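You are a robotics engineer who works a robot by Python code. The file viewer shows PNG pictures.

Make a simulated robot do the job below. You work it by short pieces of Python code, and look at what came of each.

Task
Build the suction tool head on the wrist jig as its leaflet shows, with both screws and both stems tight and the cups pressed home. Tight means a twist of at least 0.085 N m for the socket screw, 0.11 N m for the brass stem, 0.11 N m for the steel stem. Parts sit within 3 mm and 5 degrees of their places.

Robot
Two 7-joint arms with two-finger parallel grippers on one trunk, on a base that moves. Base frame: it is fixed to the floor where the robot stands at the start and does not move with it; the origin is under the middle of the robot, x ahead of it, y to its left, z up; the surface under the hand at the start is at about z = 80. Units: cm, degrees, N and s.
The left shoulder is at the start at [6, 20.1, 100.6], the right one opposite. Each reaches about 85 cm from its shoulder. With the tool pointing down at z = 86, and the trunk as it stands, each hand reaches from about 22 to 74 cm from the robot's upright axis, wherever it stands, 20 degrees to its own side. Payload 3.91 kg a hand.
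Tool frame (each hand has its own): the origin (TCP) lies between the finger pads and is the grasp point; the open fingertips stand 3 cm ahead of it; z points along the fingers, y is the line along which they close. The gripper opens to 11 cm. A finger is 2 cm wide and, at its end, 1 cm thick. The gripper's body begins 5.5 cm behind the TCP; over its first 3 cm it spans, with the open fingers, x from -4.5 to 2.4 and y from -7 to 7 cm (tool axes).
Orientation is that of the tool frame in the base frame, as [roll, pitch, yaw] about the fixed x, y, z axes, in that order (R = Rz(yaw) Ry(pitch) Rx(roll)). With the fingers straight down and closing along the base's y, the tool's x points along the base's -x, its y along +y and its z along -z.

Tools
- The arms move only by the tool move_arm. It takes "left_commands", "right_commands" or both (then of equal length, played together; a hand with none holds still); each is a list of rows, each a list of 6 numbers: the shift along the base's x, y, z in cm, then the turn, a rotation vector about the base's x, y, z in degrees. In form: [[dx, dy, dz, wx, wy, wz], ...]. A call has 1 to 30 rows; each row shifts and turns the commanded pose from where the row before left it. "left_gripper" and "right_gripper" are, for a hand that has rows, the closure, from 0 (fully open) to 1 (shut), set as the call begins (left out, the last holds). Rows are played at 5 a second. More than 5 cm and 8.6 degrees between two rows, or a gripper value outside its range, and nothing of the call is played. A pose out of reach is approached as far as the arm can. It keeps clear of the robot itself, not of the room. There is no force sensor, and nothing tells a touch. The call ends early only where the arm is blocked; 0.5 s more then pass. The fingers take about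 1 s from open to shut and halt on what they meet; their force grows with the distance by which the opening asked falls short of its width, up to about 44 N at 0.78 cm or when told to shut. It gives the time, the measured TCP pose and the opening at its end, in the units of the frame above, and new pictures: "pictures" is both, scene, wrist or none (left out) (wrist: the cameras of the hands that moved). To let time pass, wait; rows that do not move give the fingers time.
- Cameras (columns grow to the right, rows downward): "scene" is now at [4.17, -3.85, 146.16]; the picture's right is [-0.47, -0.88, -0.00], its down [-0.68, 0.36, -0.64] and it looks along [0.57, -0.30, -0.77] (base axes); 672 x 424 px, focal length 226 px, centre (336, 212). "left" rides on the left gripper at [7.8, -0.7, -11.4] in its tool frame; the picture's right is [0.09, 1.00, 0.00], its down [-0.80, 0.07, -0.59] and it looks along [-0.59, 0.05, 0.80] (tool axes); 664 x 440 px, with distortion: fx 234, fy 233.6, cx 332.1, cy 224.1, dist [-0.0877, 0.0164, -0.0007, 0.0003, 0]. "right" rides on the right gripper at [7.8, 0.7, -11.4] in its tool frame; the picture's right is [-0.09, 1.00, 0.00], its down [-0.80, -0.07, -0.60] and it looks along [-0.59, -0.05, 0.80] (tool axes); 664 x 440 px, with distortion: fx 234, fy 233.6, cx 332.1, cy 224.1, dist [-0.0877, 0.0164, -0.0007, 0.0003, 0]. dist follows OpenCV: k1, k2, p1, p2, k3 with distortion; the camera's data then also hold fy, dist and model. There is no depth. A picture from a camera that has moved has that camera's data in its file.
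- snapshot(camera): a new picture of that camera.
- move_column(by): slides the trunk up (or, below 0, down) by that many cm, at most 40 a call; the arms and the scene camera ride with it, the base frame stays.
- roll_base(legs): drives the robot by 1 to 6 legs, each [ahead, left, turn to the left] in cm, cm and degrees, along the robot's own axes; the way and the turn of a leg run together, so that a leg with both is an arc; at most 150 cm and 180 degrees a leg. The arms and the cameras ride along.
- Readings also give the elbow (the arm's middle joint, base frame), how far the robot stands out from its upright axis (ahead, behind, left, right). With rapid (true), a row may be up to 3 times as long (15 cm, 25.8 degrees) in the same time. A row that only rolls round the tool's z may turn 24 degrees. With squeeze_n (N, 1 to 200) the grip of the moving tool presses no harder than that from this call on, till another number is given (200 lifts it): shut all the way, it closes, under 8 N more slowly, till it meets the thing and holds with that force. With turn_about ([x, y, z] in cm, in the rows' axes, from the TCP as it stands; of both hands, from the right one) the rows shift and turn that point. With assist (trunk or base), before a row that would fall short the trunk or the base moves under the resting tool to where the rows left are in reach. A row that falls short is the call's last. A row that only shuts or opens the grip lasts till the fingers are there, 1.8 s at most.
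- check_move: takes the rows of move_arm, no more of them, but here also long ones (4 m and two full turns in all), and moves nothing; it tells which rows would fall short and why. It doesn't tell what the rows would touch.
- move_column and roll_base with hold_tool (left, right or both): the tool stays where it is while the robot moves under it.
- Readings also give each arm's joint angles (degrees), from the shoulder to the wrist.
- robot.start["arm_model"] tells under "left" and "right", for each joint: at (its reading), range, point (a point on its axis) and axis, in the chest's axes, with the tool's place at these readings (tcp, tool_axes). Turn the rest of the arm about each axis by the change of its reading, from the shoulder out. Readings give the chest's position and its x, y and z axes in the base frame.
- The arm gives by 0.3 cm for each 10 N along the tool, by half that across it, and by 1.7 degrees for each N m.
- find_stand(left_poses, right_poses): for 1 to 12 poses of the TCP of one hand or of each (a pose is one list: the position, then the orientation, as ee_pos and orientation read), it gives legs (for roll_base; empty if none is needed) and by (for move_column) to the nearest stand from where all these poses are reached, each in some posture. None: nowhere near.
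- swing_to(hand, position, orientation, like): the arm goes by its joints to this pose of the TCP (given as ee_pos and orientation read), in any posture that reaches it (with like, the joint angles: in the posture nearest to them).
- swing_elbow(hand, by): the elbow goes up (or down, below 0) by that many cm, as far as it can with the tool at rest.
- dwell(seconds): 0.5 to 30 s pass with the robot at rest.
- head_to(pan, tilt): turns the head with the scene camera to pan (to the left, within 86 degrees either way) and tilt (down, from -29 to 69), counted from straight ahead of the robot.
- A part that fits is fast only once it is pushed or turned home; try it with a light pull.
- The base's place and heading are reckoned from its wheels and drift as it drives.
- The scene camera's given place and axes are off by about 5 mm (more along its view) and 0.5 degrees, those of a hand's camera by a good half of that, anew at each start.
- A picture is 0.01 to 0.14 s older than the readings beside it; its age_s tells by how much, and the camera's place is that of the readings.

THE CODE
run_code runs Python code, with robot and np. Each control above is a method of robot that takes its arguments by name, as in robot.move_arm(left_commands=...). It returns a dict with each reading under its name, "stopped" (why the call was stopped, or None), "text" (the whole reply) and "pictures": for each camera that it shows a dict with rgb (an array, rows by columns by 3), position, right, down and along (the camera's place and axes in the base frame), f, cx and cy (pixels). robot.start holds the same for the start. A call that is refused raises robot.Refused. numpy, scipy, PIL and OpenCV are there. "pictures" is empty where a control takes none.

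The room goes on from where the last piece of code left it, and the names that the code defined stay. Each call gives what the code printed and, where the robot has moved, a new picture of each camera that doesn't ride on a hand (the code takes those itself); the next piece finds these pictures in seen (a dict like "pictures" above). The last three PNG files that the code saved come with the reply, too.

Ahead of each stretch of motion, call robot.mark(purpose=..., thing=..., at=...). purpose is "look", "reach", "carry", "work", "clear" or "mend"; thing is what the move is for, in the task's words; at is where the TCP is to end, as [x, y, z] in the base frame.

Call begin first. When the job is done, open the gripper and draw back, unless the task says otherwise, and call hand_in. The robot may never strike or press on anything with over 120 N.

Request:
begin()

```text
The code runs in /workdir/runs/start0.
t: 0.0
left_ee_pos: [37.49, -3.46, 115.95]
left_orientation: [-180.0, -0.1, -180.0]
left_width: 11.01
left_joint angles: [-48.5, 27.8, -1.4, 70.0, -12.9, 97.0, 47.3]
left_elbow: [16.34, 19.43, 132.67]
right_ee_pos: [33.7, -38.83, 118.04]
right_orientation: [179.9, -0.2, -180.0]
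right_width: 11.05
right_joint angles: [13.7, -3.5, 4.2, 77.8, -19.9, 101.6, -14.2]
right_elbow: [4.0, -31.11, 132.61]
trunk travel left (down, up): [-45.0, 14.0]
robot x, y, heading: [0.0, -0.09, 0.1]
stands out: [42.9, 28.7, 29.8, 45.9]
chest position: [0.07, -0.02, 100.57]
chest axes: [[1.0, 0.0, -0.0012], [0.0, 1.0, 0.0009], [0.0012, -0.0009, 1.0]]
head pan, tilt: [-28.0, 50.1]
at 0 s; pictures: scene
```

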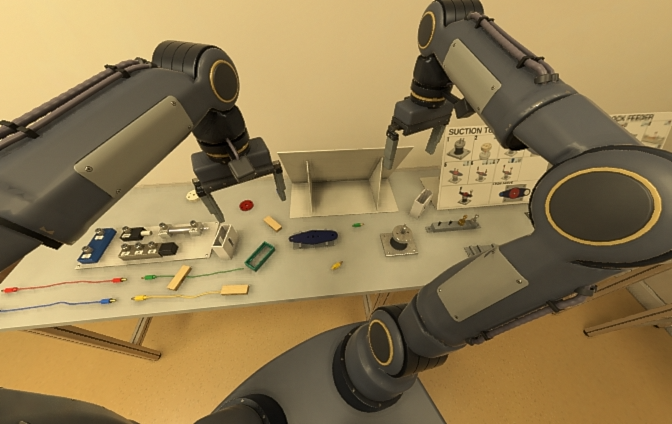

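```python
from PIL import Image
import cv2, json
print(robot.start.keys())
print(robot.start['text'])
print(robot.start['arm_model'])
for c in ['scene','left','right']:
    r=robot.snapshot(camera=c)
    p=r['pictures'][c]
    print({k:v for k,v in p.items() if k!='rgb'})
    Image.fromarray(p['rgb']).resize((1328,880) if c!='scene' else (1344,848),Image.LANCZOS).save(f'{c}0.png')
```

```text
dict_keys(['stopped', 'text', 't', 'left_ee_pos', 'left_orientation', 'left_width', 'left_joint angles', 'left_elbow', 'right_ee_pos', 'right_orientation', 'right_width', 'right_joint angles', 'right_elbow', 'trunk travel left (down, up)', 'robot x, y, heading', 'stands out', 'chest position', 'chest axes', 'head pan, tilt', 'pictures', 'arm_model'])
t: 0.0
left_ee_pos: [37.49, -3.46, 115.95]
left_orientation: [-180.0, -0.1, -180.0]
left_width: 11.01
left_joint angles: [-48.5, 27.8, -1.4, 70.0, -12.9, 97.0, 47.3]
left_elbow: [16.34, 19.43, 132.67]
right_ee_pos: [33.7, -38.83, 118.04]
right_orientation: [179.9, -0.2, -180.0]
right_width: 11.05
right_joint angles: [13.7, -3.5, 4.2, 77.8, -19.9, 101.6, -14.2]
right_elbow: [4.0, -31.11, 132.61]
trunk travel left (down, up): [-45.0, 14.0]
robot x, y, heading: [0.0, -0.09, 0.1]
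stands out: [42.9, 28.7, 29.8, 45.9]
chest position: [0.07, -0.02, 100.57]
chest axes: [[1.0, 0.0, -0.0012], [0.0, 1.0, 0.0009], [0.0012, -0.0009, 1.0]]
head pan, tilt: [-28.0, 50.1]
{'left': {'at': [-48.53, 27.83, -1.43, 70.0, -12.91, 96.97, 47.28], 'range': [[-129.0, 129.0], [-84.0, 118.0], [-147.0, 147.0], [2.0, 152.0], [-164.0, 164.0], [-115.0, 115.0], [-172.0, 172.0]], 'point': [[5.9, 14.7, -15.1], [5.88, 20.23, 0.01], [9.0, 19.98, 9.66], [16.29, 19.41, 32.16], [23.01, 12.13, 33.38], [37.3, -3.34, 35.99], [37.31, -3.35, 28.99]], 'axis': [[-0.0011, 0.3438, 0.9391], [0.7496, 0.6219, -0.2268], [-0.308, 0.0244, -0.9511], [0.7347, 0.6412, -0.2214], [-0.6733, 0.7291, -0.1228], [0.7346, 0.6785, 0.0002], [-0.0012, 0.001, 1.0]], 'slides': [False, False, False, False, False, False, False], 'tcp': [37.32, -3.36, 15.49], 'tool_axes': [[-1.0, -0.0001, -0.0012], [-0.0001, 1.0, -0.0009], [0.0012, -0.001, -1.0]]}, 'right': {'at': [13.65, -3.54, 4.21, 77.76, -19.92, 101.63, -14.2], 'range': [[-129.0, 129.0], [-84.0, 118.0], [-147.0, 147.0], [2.0, 152.0], [-164.0, 164.0], [-115.0, 115.0], [-172.0, 172.0]], 'point': [[5.9, -14.54, -15.08], [5.88, -20.05, 0.05], [5.26, -23.37, 9.61], [3.82, -31.13, 31.91], [13.29, -33.52, 33.94], [33.43, -38.62, 38.25], [33.44, -38.63, 31.25]], 'axis': [[0.0011, 0.342, -0.9397], [0.2357, 0.9131, 0.3327], [-0.061, -0.3277, 0.9428], [0.1637, 0.9285, 0.3333], [0.9493, -0.2403, 0.2029], [0.2454, 0.9694, -0.0004], [0.0012, -0.0007, -1.0]], 'slides': [False, False, False, False, False, False, False], 'tcp': [33.46, -38.64, 17.75], 'tool_axes': [[-1.0, 0.0001, -0.0012], [0.0001, 1.0, -0.0007], [0.0012, -0.0007, -1.0]]}}
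{'position': array([  4.17,  -3.85, 146.16]), 'right': array([-4.693e-01, -8.831e-01, -2.000e-04]), 'down': array([-0.678 ,  0.3605, -0.6406]), 'along': array([ 0.5658, -0.3005, -0.7679]), 'f': 225.8, 'cx': 336.0, 'cy': 212.0, 'age_s': 0.038}
{'position': array([ 29.58,  -4.17, 127.28]), 'right': array([-0.0876,  0.9961,  0.003 ]), 'down': array([0.8012, 0.0686, 0.5945]), 'along': array([ 0.592 ,  0.0545, -0.8041]), 'f': 234.0, 'cx': 332.1, 'cy': 224.1, 'fy': 233.6, 'dist': array([-0.0877,  0.0164, -0.0007,  0.0003,  0.    ]), 'model': 'radial', 'age_s': 0.037}
{'position': array([ 25.91, -38.09, 129.49]), 'right': array([0.0885, 0.9961, 0.0012]), 'down': array([ 0.8015, -0.0719,  0.5937]), 'along': array([ 0.5914, -0.0516, -0.8047]), 'f': 234.0, 'cx': 332.1, 'cy': 224.1, 'fy': 233.6, 'dist': array([-0.0877,  0.0164, -0.0007,  0.0003,  0.    ]), 'model': 'radial', 'age_s': 0.052}
at 0 s; pictures: scene0.png, left0.png, right0.png
```

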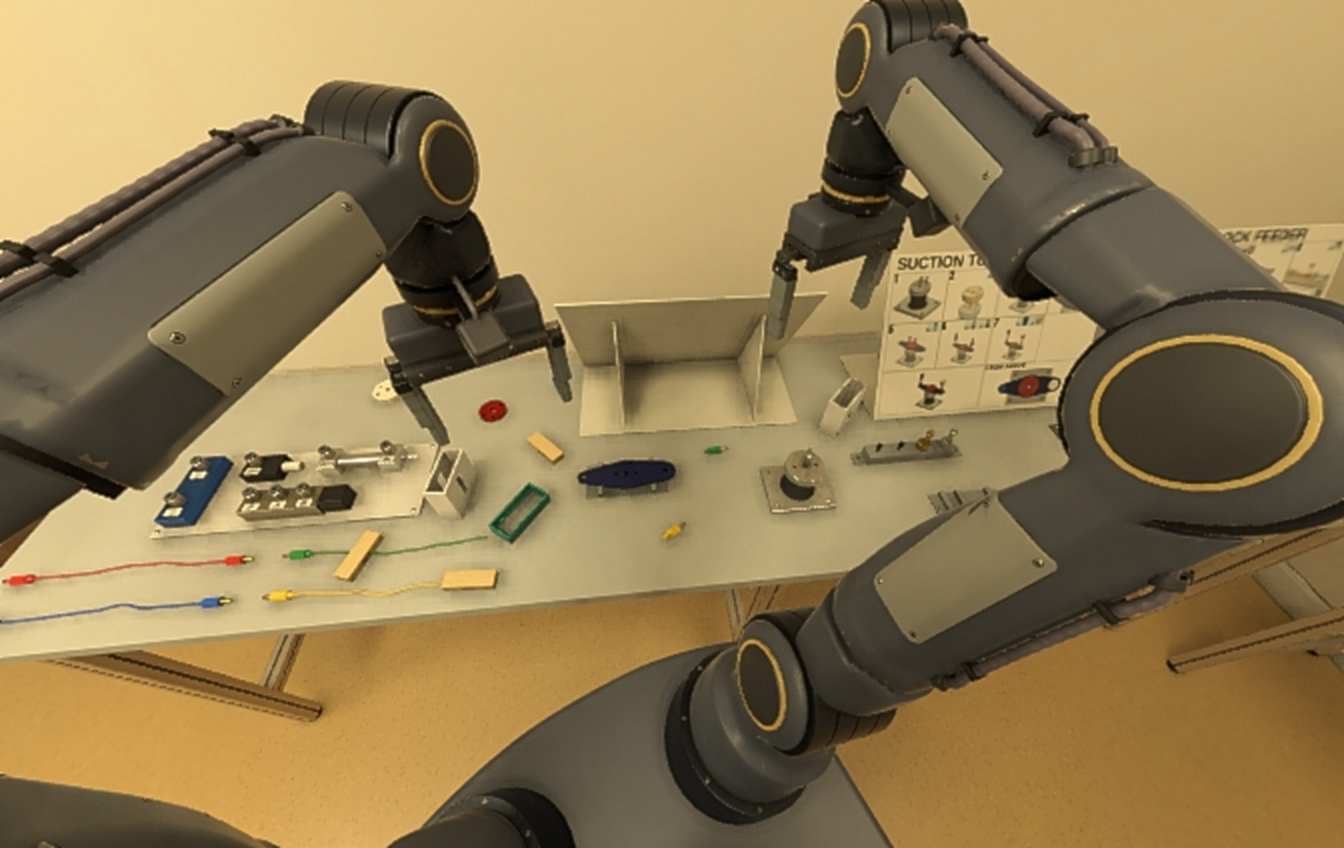

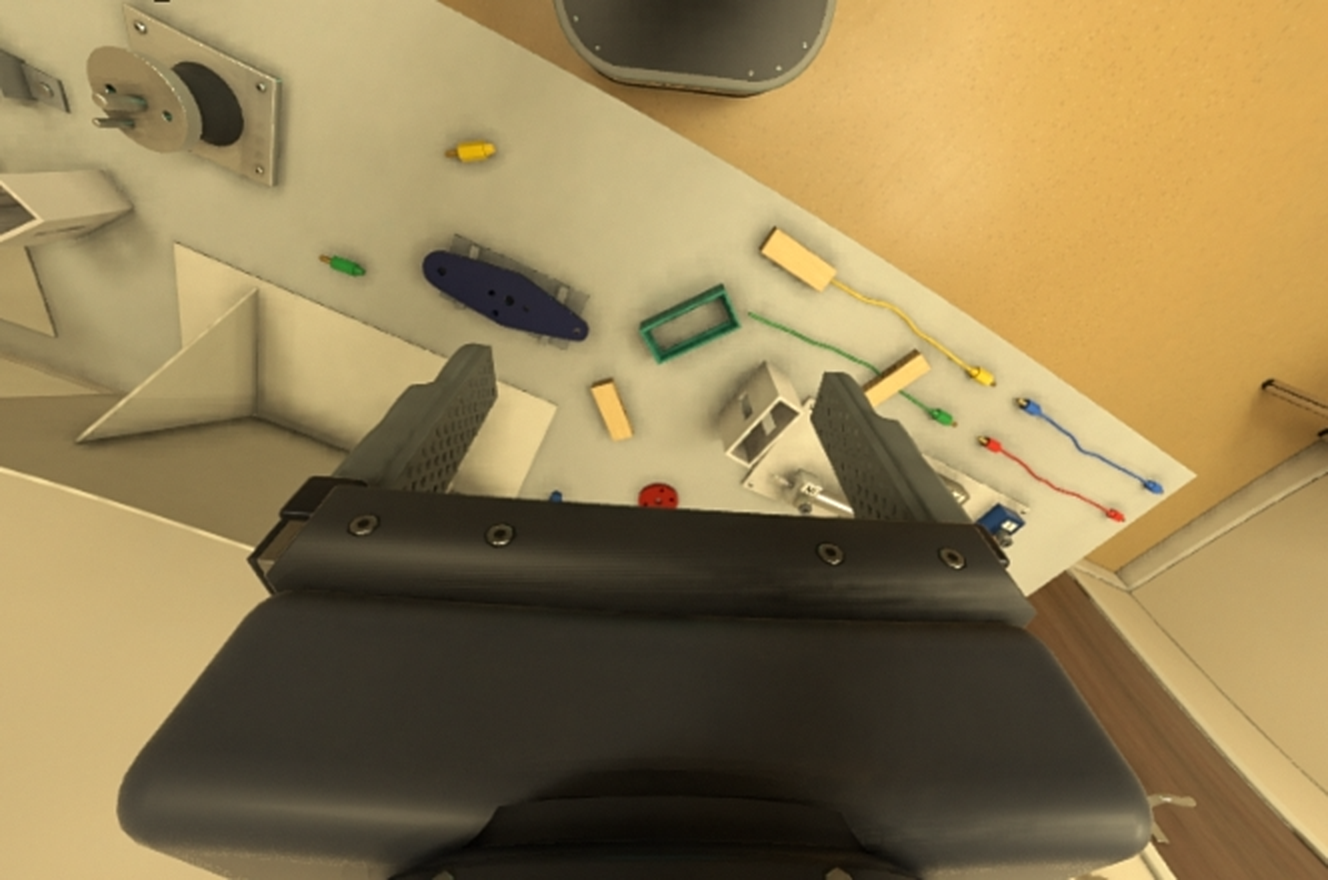

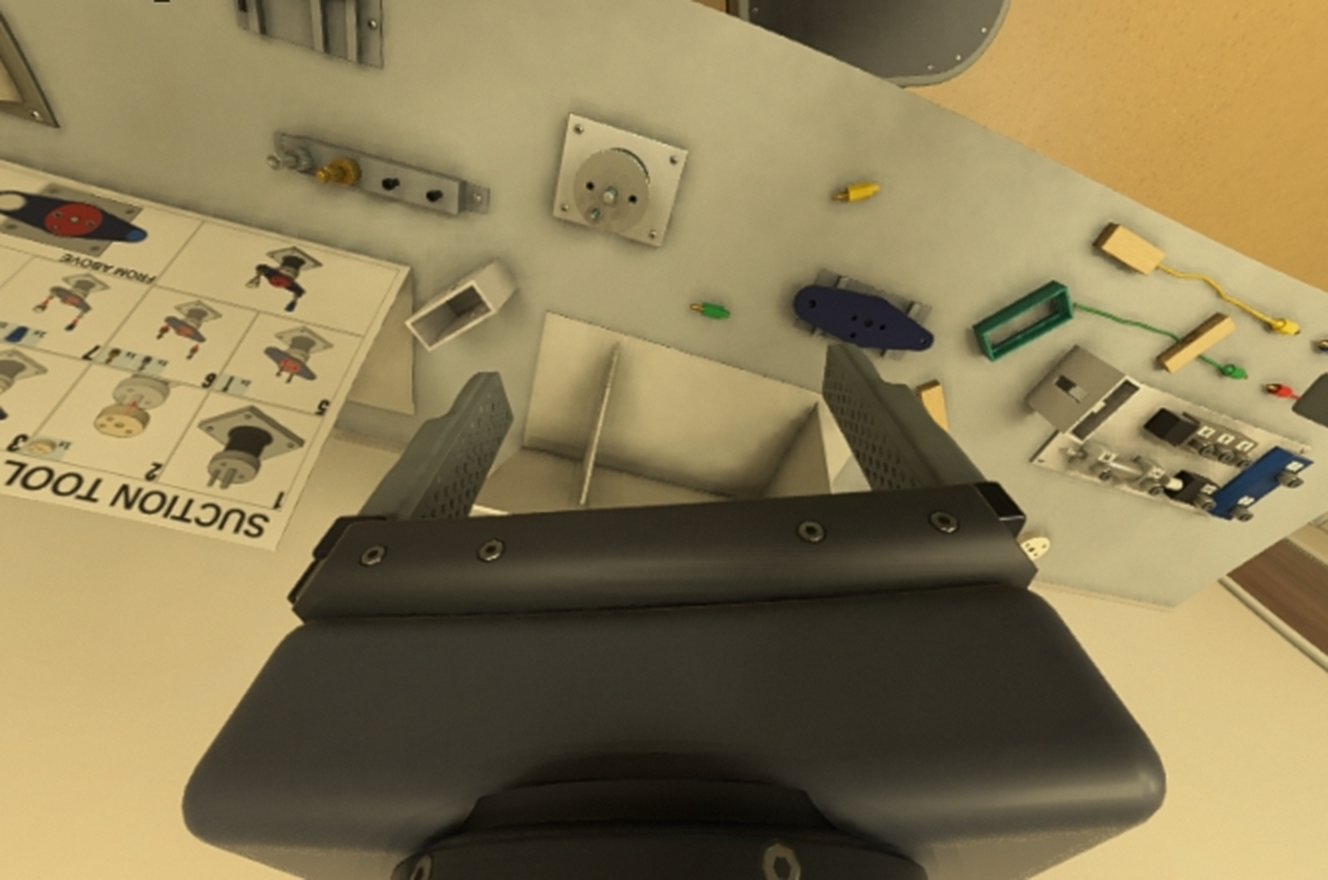

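```python
from scipy.spatial.transform import Rotation as Rot
np.set_printoptions(precision=3,suppress=True,linewidth=150)
P={}
def snap(c,name=None):
    p=robot.snapshot(camera=c)['pictures'][c]
    if name: P[name]=p
    return p
def Kd(p):
    K=np.array([[p['f'],0,p['cx']],[0,p.get('fy',p['f']),p['cy']],[0,0,1.]])
    d=np.array(p.get('dist',np.zeros(5)),float)
    return K,d
def Rc(p): return np.array([p['right'],p['down'],p['along']],float)
def ray(p,u,v):
    K,d=Kd(p)
    n=cv2.undistortPointsIter(np.array([[[u,v]]],float),K,d,None,None,(cv2.TERM_CRITERIA_COUNT|cv2.TERM_CRITERIA_EPS,100,1e-9))[0,0]
    r=Rc(p).T@np.array([n[0],n[1],1.]); return r/np.linalg.norm(r)
def onz(p,u,v,z):
    r=ray(p,u,v); o=np.array(p['position'],float); return o+r*(z-o[2])/r[2]
def proj(p,X):
    X=np.atleast_2d(np.array(X,float)); K,d=Kd(p)
    Xc=(X-p['position'])@Rc(p).T
    uv,_=cv2.projectPoints(Xc,np.zeros(3),np.zeros(3),K,d)
    return uv[:,0,:]
def tri(obs):
    A=np.zeros((3,3));b=np.zeros(3)
    for p,u,v in obs:
        r=ray(p,u,v);M=np.eye(3)-np.outer(r,r);A+=M;b+=M@p['position']
    X=np.linalg.solve(A,b)
    return X,[np.round(proj(p,X)[0]-[u,v],1) for p,u,v in obs]
def crop(p,box,s=6,name='c.png',grid=True,rot=0,pts=None):
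    x0,y0,x1,y1=box
    im=Image.fromarray(p['rgb']).crop(box).resize(((x1-x0)*s,(y1-y0)*s),Image.BICUBIC)
    a=np.array(im)
    if pts is not None:
        for u,v in pts:
            cv2.drawMarker(a,(int(round((u-x0+.5)*s-.5)),int(round((v-y0+.5)*s-.5))),(255,0,255),cv2.MARKER_CROSS,9,1)
    if grid:
        st=10 if (x1-x0)<=160 else 20
        for x in range((x0//st+1)*st,x1,st):
            X=int((x-x0+.5)*s); cv2.line(a,(X,0),(X,8),(0,0,255),1); cv2.putText(a,str(x),(X-12,20),0,.38,(0,0,255),1)
        for y in range((y0//st+1)*st,y1,st):
            Y=int((y-y0+.5)*s); cv2.line(a,(0,Y),(8,Y),(0,0,255),1); cv2.putText(a,str(y),(10,Y+4),0,.38,(0,0,255),1)
    im=Image.fromarray(a)
    if rot: im=im.rotate(rot,expand=True)
    im.save(name)
for c in ['scene','left','right']: snap(c,c+'0')
crop(P['scene0'],(420,100,560,220),8,'a.png')
crop(P['right0'],(0,70,220,290),5,'b.png',rot=180,grid=False)
crop(P['right0'],(110,0,360,190),5,'c.png')
```

```text
at 0 s; pictures: a.png, b.png, c.png
```

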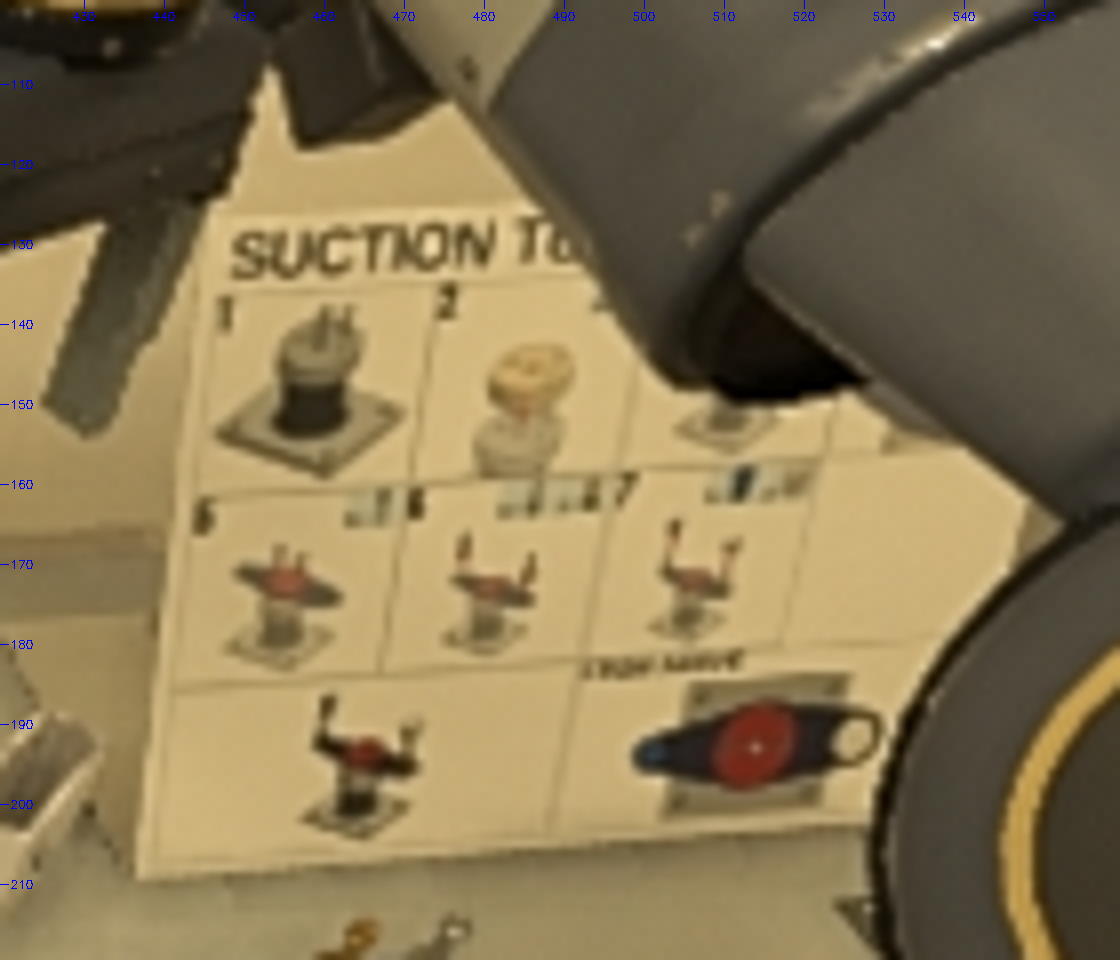

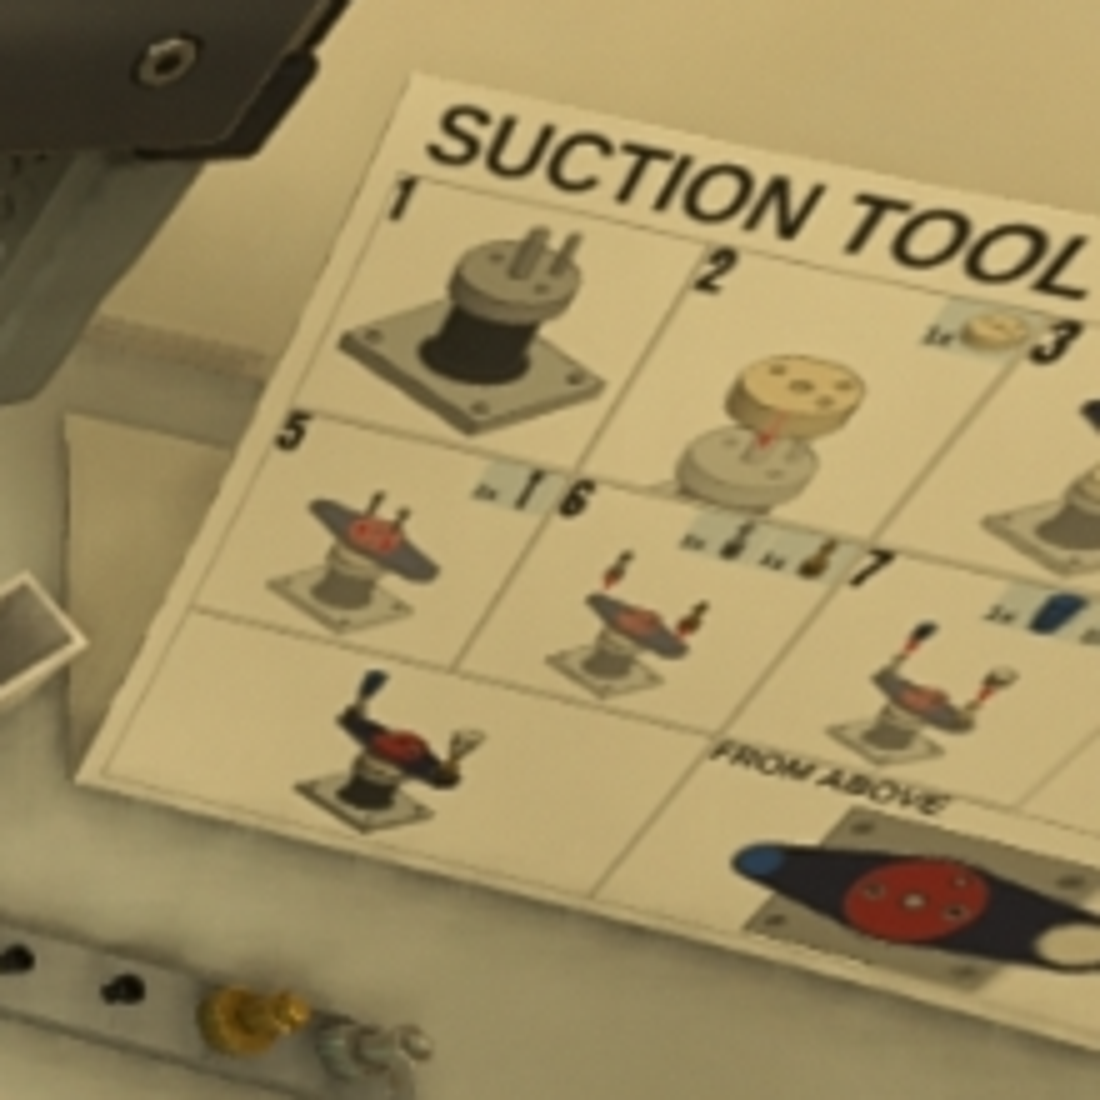

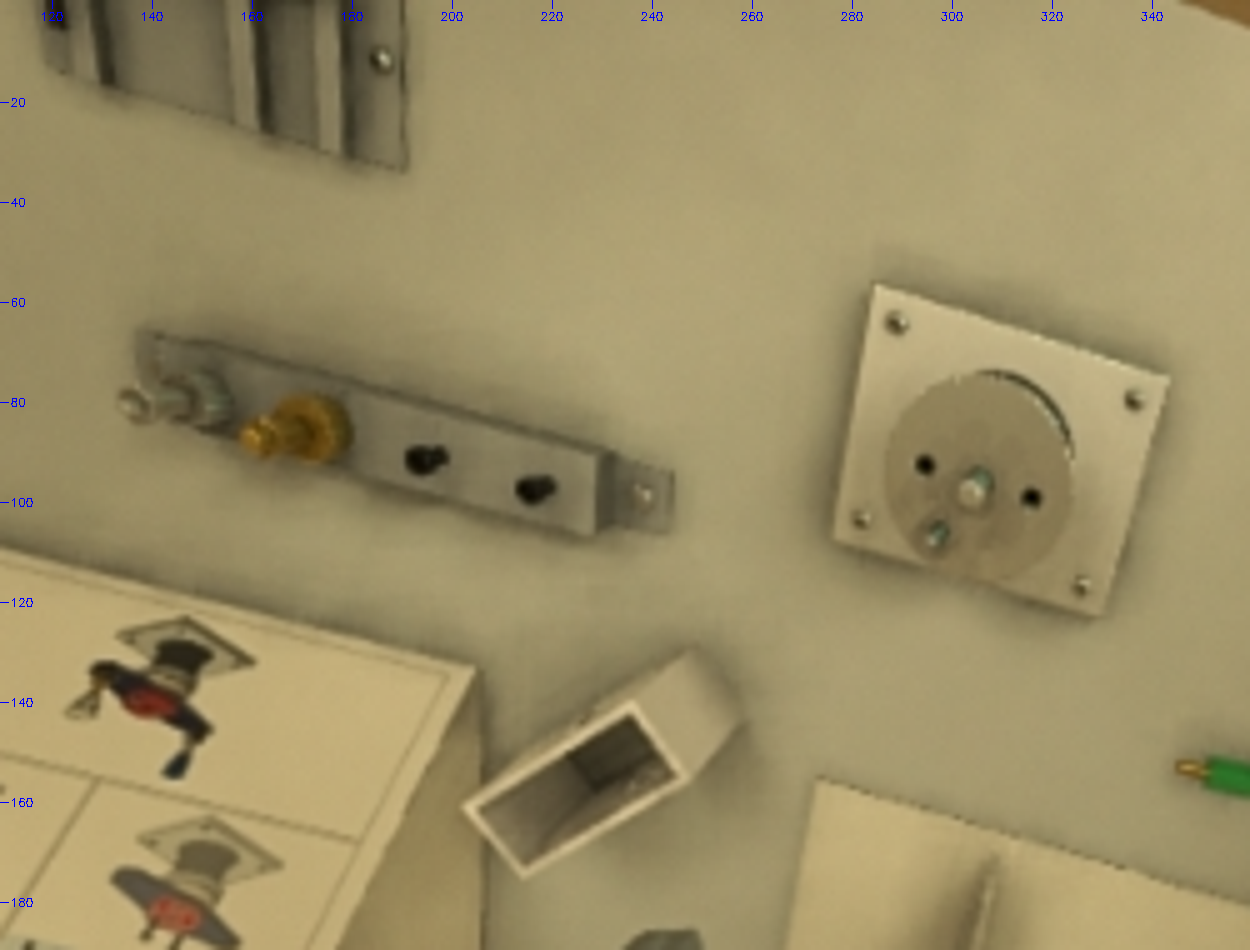

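```python
s,l,r_=P['scene0'],P['left0'],P['right0']
print('jig corner', tri([(l,140,39),(r_,343.5,75)]))
print('jig corner2', tri([(l,137.5,92),(r_,330,122.5)]))
print('jig pin top',tri([(r_,304,98),(l,50,50),(s,404,226)]))
for n,(u,v) in dict(spacer=(193,195),red=(246,205),plate=(313,237),rackL=(428,230),rackR=(479,225),tool=(478,250),edgeL=(0,329),edgeR=(400,291),leafBL=(437,209),leafBR=(528,203),backL=(140,186),backR=(436,170),stand1=(290,218),stand2=(398,211)).items():
    print(n,onz(s,u,v,80))
print('left: blue',onz(l,278,248,81),'red',onz(l,329,248,80.5),'table corner',onz(l,597,237,80))
print('right: spacer',onz(r_,517,273,81))
crop(s,(150,150,350,290),6,'a.png')
crop(s,(340,160,560,290),6,'b.png')
crop(l,(190,100,420,270),5,'c.png')
```

```text
jig corner (array([ 28.558, -36.206,  80.656]), [array([0.1, 0.4]), array([ 0. , -0.4])])
jig corner2 (array([ 36.678, -39.41 ,  80.852]), [array([0. , 0.1]), array([-0. , -0.1])])
jig pin top (array([ 30.736, -42.472,  89.989]), [array([2.1, 0.3]), array([4.7, 1.3]), array([ 2.1, -0.9])])
spacer [88.215 17.448 80.   ]
red [72.622 -0.284 80.   ]
plate [ 46.647 -17.309  80.   ]
rackL [ 30.062 -54.866  80.   ]
rackR [ 23.039 -72.813  80.   ]
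tool [ 15.997 -63.918  80.   ]
edgeL [59.096 68.378 80.   ]
edgeR [ 17.212 -32.171  80.   ]
leafBL [ 35.957 -64.855  80.   ]
leafBR [ 21.435 -98.811  80.   ]
backL [104.391  36.624  80.   ]
backR [ 53.53  -81.208  80.   ]
stand1 [ 58.403 -13.208  80.   ]
stand2 [ 42.212 -50.94   80.   ]
left: blue [ 72.828 -14.758  81.   ] red [72.079 -1.129 80.5  ] table corner [62.548 76.768 80.   ]
right: spacer [86.823 17.231 81.   ]
at 0 s; pictures: a.png, b.png, c.png
```

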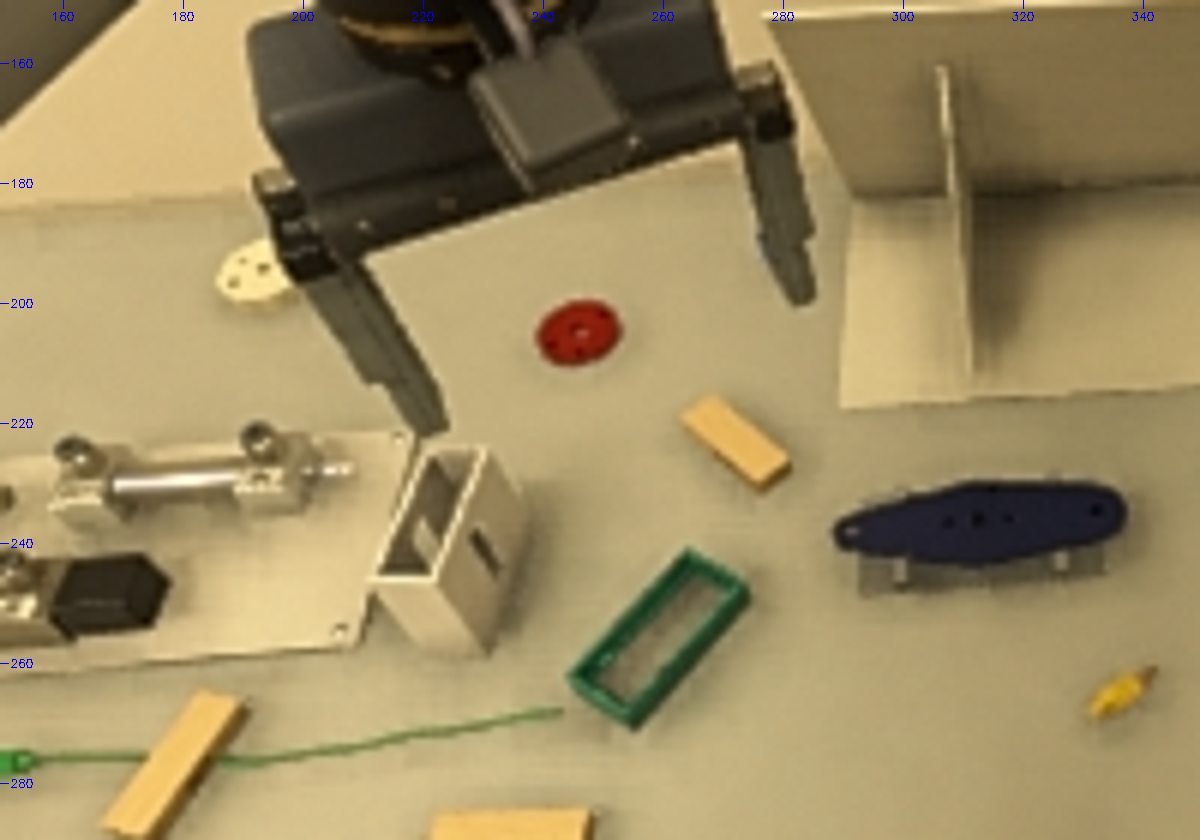

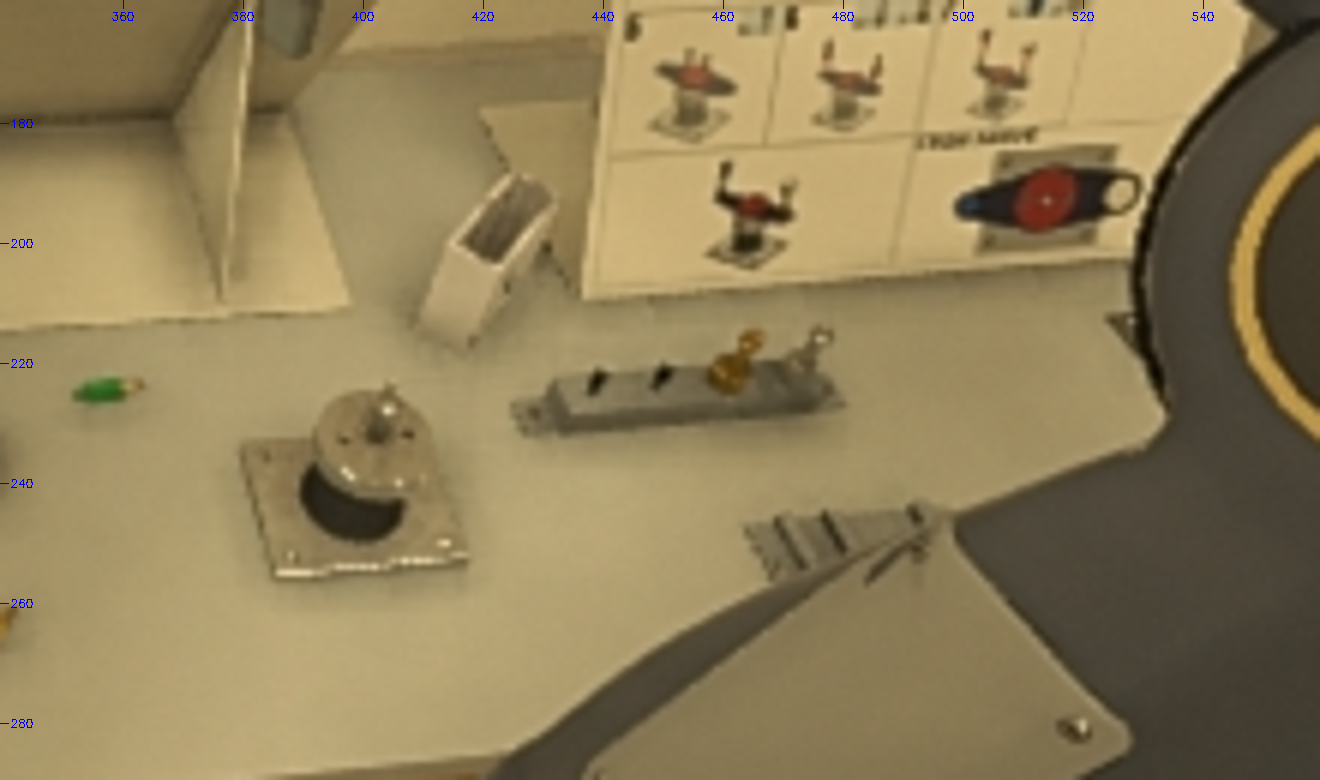

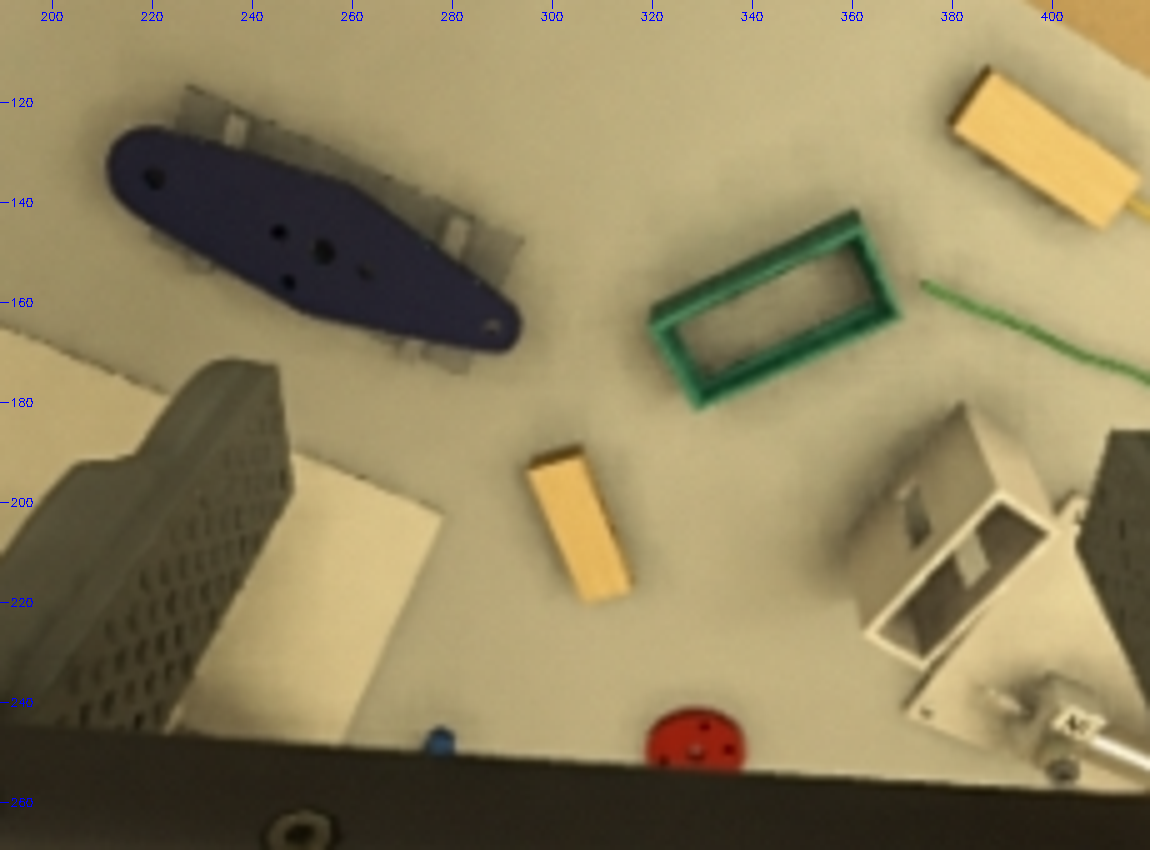

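```python
TL,e=tri([(s,446,126),(r_,137.5,275)]);print(TL,e)
BL,e=tri([(s,436.5,209),(r_,204.5,133)]);print(BL,e)
th=np.radians(-22.6);U=np.array([np.cos(th),np.sin(th),0]);V=np.array([-np.sin(th),np.cos(th),0]);Z=np.array([0,0,1.])
B=lambda X:np.array([X@U,X@V,X[2]])
print(B(TL),B(BL))
n=np.cross(V,TL-BL);n/=np.linalg.norm(n);print(n,B(n))
def onplane(p,u,v,X0,n):
    r=ray(p,u,v);o=np.array(p['position']);return o+r*((X0-o)@n)/(r@n)
print(B(onplane(s,548,166,BL,n)),B(onplane(s,521,157,BL,n)))
crop(s,(520,90,672,300),5,'a.png')
crop(r_,(440,130,664,320),5,'b.png')
crop(l,(0,0,230,270),4,'c.png')
```

```text
[ 55.836 -79.001 100.816] [array([-0.2, -0.2]), array([-0.3, -0.5])]
[ 36.813 -66.819  77.946] [array([0.9, 0.1]), array([1.3, 1. ])]
[ 81.908 -51.477 100.816] [ 59.664 -47.541  77.946]
[ 0.662 -0.275 -0.697] [ 0.717  0.    -0.697]
[ 69.552 -93.859  88.113] [ 72.495 -82.262  91.138]
at 0 s; pictures: a.png, b.png, c.png
```

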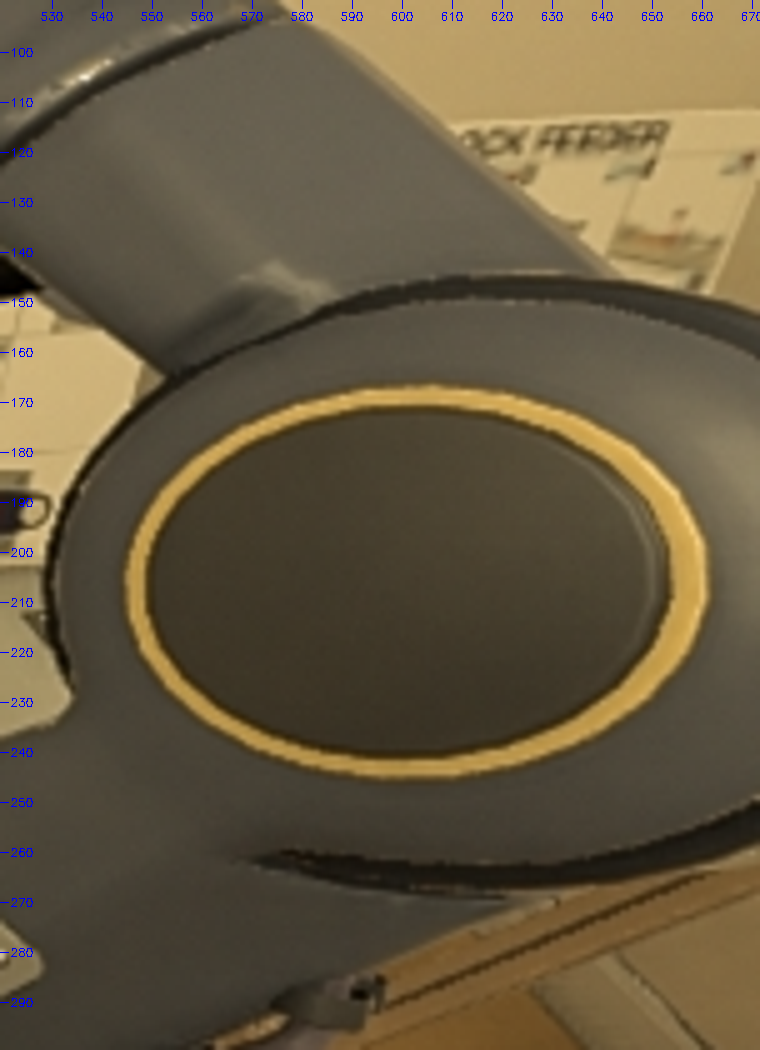

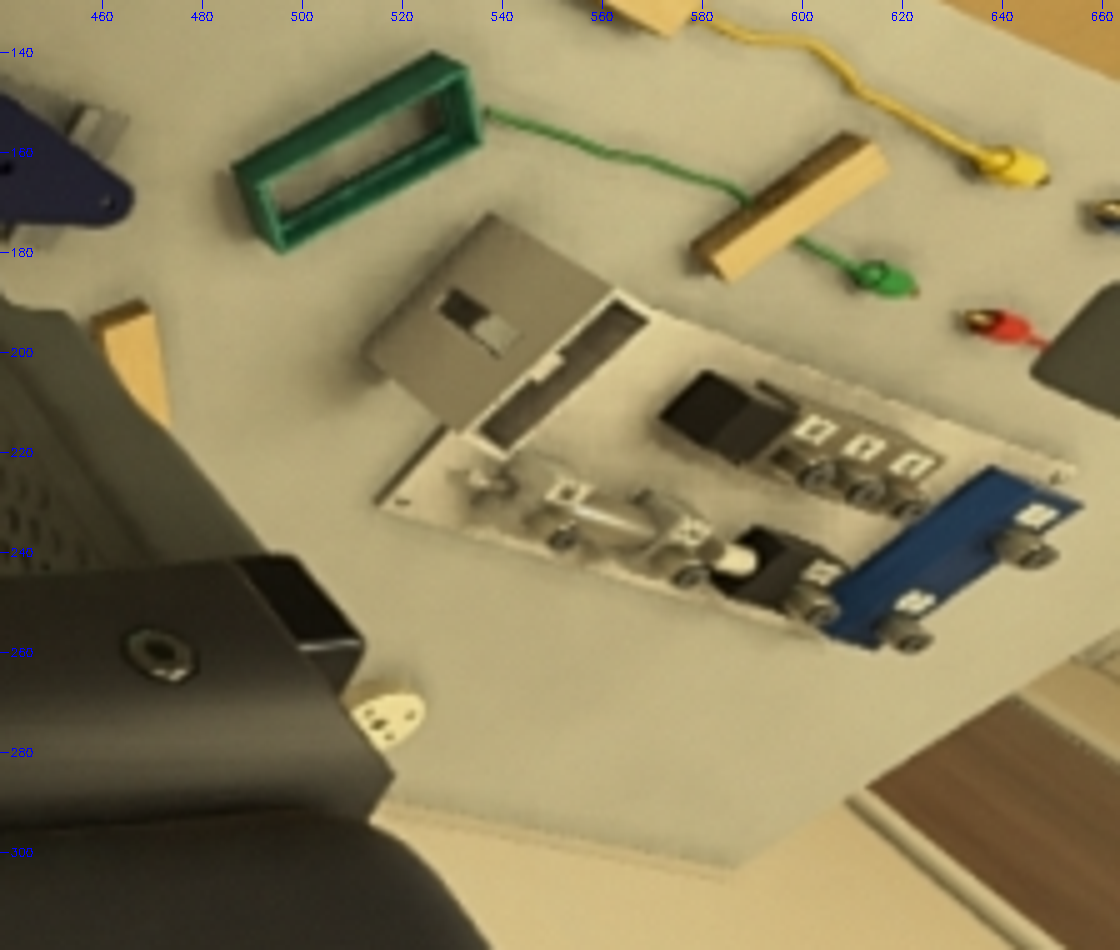

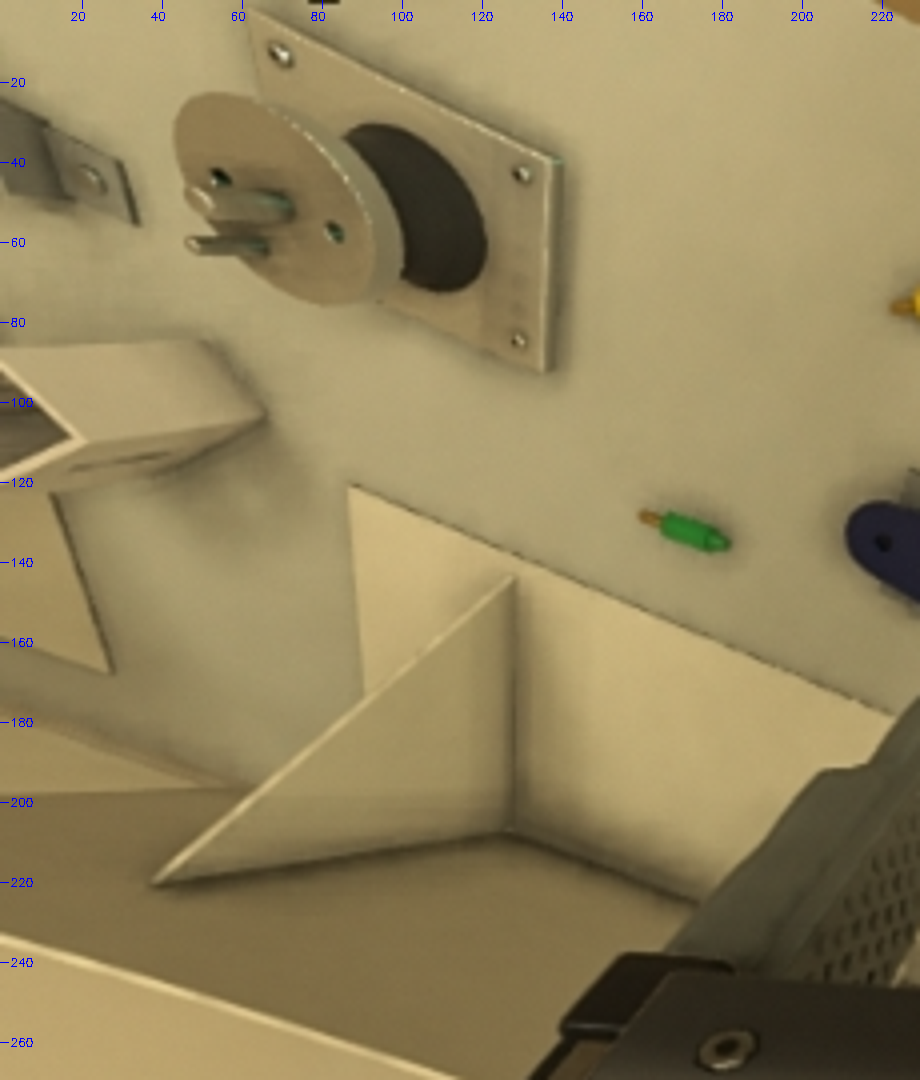

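```python
def W(u,v,z): return u*U+v*V+z*Z
def Rrpy(o): return Rot.from_euler('xyz',o,degrees=True).as_matrix()
def rpy(R): return Rot.from_matrix(R).as_euler('xyz',degrees=True)
def Rax(ax,deg):
    ax=np.array(ax,float);return Rot.from_rotvec(ax/np.linalg.norm(ax)*np.radians(deg)).as_matrix()
R0=np.diag([-1.,1,-1])
YB=-22.6
def Rd(yaw=0,pitch=0,roll=0):
    # yaw relative to bench normal, pitch: fingers lean away from camera side
    return Rax(Z,YB+yaw)@Rax([0,1,0],-pitch)@Rax([1,0,0],roll)@R0
last=dict(robot.start)
CMD={h:(np.array(last[h+'_ee_pos'],float),Rrpy(last[h+'_orientation'])) for h in ['left','right']}
def meas(h,r=None):
    r=r or last
    return np.array(r[h+'_ee_pos'],float),Rrpy(r[h+'_orientation'])
def upd(r):
    global last
    last=r
    return r
def path(start,wps,v=4.0,w=7.5,n=None,ease=True,blend=0.0):
    # poses along waypoints, with eased speed
    pts=[start]+[(np.array(p,float),R) for p,R in wps]
    L=[max(np.linalg.norm(b[0]-a[0])/v,np.degrees(Rot.from_matrix(b[1]@a[1].T).magnitude())/w,1e-6) for a,b in zip(pts[:-1],pts[1:])]
    S=np.concatenate([[0],np.cumsum(L)]);T=S[-1]
    if n is None: n=int(np.ceil(T+(1.0 if ease and T>2 else 0)))
    n=max(n,1)
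    wt=np.ones(n)
    if ease and n>=4 and n-1>=T: wt[0]=wt[-1]=0.5
    ss=np.cumsum(wt)/wt.sum()*T
    out=[]
    for x in ss:
        i=min(np.searchsorted(S,x-1e-9)-1,len(L)-1);i=max(i,0);t=(x-S[i])/L[i]
        a,b=pts[i],pts[i+1]
        out.append((a[0]+t*(b[0]-a[0]),Rot.from_rotvec(t*Rot.from_matrix(b[1]@a[1].T).as_rotvec()).as_matrix()@a[1]))
    return out
def rows_of(start,poses):
    rows=[];a=start
    for b in poses:
        rows.append([float(x) for x in list(b[0]-a[0])+list(np.degrees(Rot.from_matrix(b[1]@a[1].T).as_rotvec()))]);a=b
    return rows
def show(r,hs=('left','right')):
    for h in hs:
        p,R=meas(h,r);c,Rc_=CMD[h]
        print(h,'uvz',B(p),'err',B(p-c),'rot',np.round(B(np.degrees(Rot.from_matrix(R@Rc_.T).as_rotvec())),2),'w',r[h+'_width'],'j',r[h+'_joint angles'])
    if r.get('stopped'): print('STOPPED',r['stopped'])
def play(poses,grip={},quiet=False,**kw):
    n=max(len(x) for x in poses.values())
    poses={h:list(x)+[x[-1]]*(n-len(x)) for h,x in poses.items()}
    for k in range(0,n,30):
        a=dict(kw)
        for h,x in poses.items():
            a[h+'_commands']=rows_of(CMD[h],x[k:k+30])
            if h in grip and k==0: a[h+'_gripper']=float(np.clip(grip[h],0,1))
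        r=upd(robot.move_arm(**a))
        for h,x in poses.items(): CMD[h]=x[k:k+30][-1]
        if r['stopped']:
            print(r['text']);break
    if not quiet: show(r,list(poses))
    return r
def go(h,wps,width=None,v=4.0,w=7.5,n=None,**kw):
    g={} if width is None else {h:1-width/11.0}
    return play({h:path(CMD[h],wps,v,w,n)},g,**kw)
def chk(h,wps,v=4,w=7.5):
    r=robot.check_move(**{h+'_commands':rows_of(CMD[h],path(CMD[h],wps,v,w))[:30]});print(r['text'])
def mark(p,t,at): robot.mark(purpose=p,thing=t,at=[float(x) for x in at])
def snp(c,name):
    r=robot.snapshot(camera=c);p=r['pictures'][c]
    if c!='scene':
        p['tcp']=meas(c,r if c+'_ee_pos' in r else last);p['hand']=c
    P[name]=p;return p
for c in ['left','right']: P[c+'0']['tcp']=meas(c,robot.start);P[c+'0']['hand']=c
def full(p,name='a.png',s=2): crop(p,(0,0,p['rgb'].shape[1],p['rgb'].shape[0]),s,name)
A=(W(42,-54,100),Rd(0,0));Bp=(W(53.4,-65,104.7),Rd(0,42))
chk('right',[A,Bp])
print(robot.snapshot(camera='right').keys())
```

```text
every row is in reach
dict_keys(['stopped', 'text', 'taken', 'pictures'])
at 0 s; pictures: scene
```

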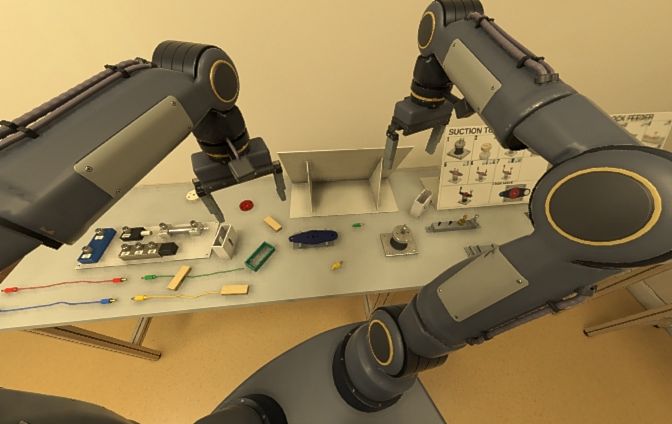

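```python
mark('look','leaflet and tool rack',A[0])
go('right',[A])
p=snp('right','rA');full(p)
```

```text
right uvz [ 41.934 -54.11  100.24 ] err [-0.066 -0.11   0.24 ] rot [-0.  -0.2 -0.1] w 11.05 j [46.8, 12.8, -31.8, 75.8, 2.5, 73.4, -54.4]
at 3 s; pictures: scene, a.png
```

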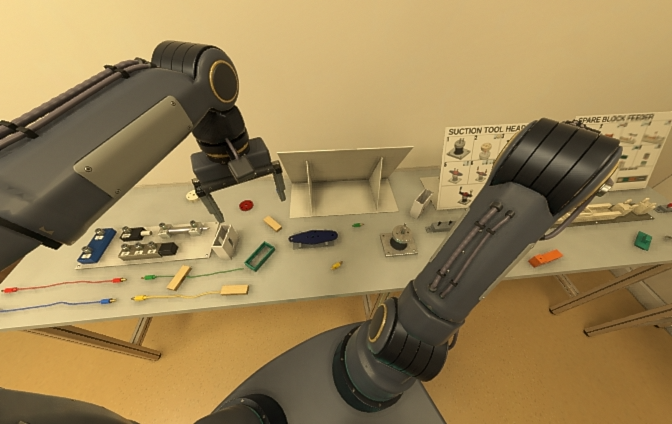

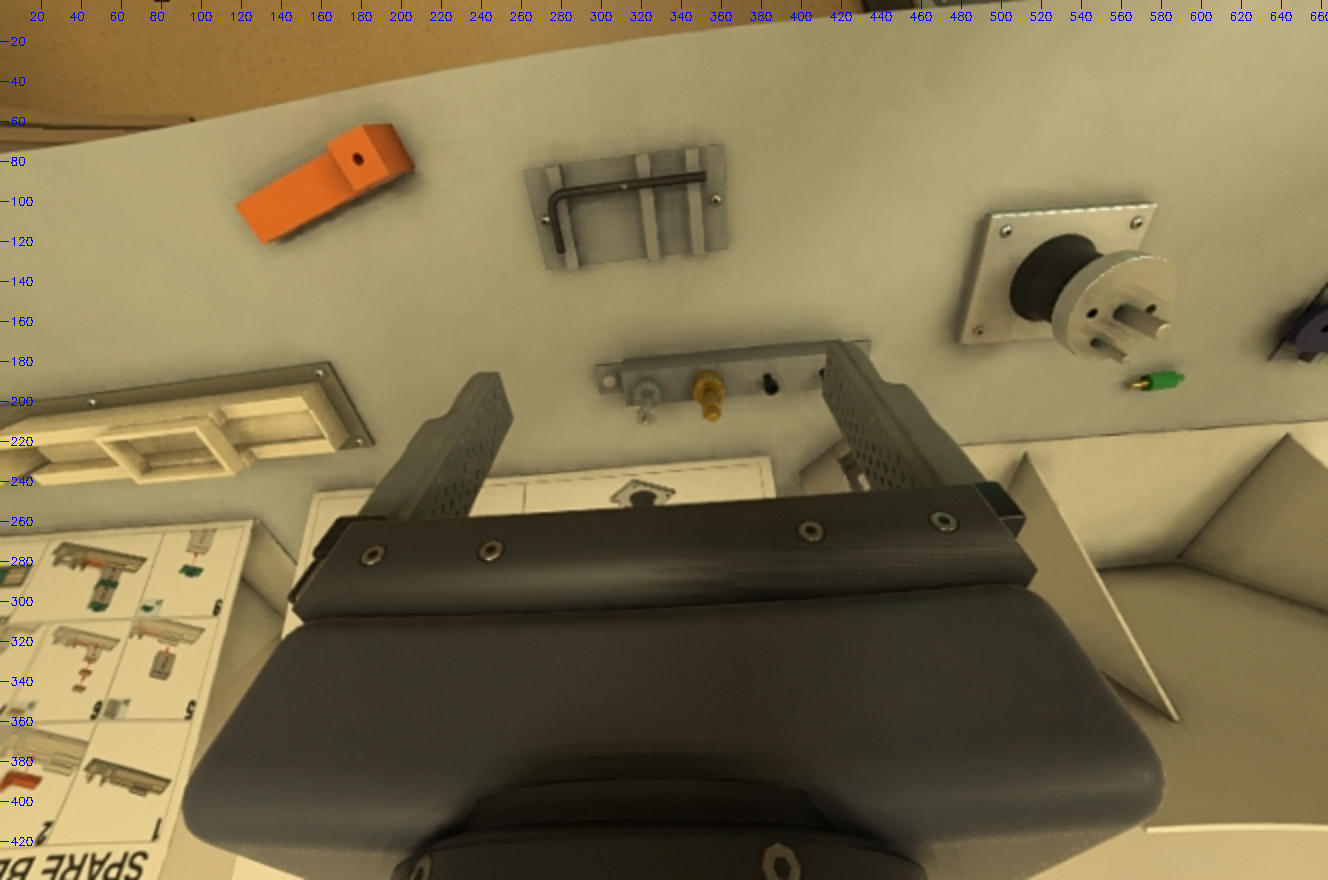

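```python
p=P['rA']
print(B(onz(p,157,246,80.3)),B(onz(p,385,228,80.3)))
crop(p,(250,60,440,220),6,'b.png')
mark('look','leaflet',Bp[0])
go('right',[Bp])
p=snp('right','rB')
crop(p,(120,0,540,270),3,'a.png',rot=180,grid=False)
```

```text
[ 59.45  -88.543  80.3  ] [ 58.926 -46.336  80.3  ]
right uvz [ 53.311 -65.124 104.94 ] err [-0.089 -0.124  0.24 ] rot [-0.   0.2 -0. ] w 11.05 j [72.1, 26.7, -20.6, 51.4, 49.6, 69.0, -76.3]
at 5 s; pictures: scene, b.png, a.png
```

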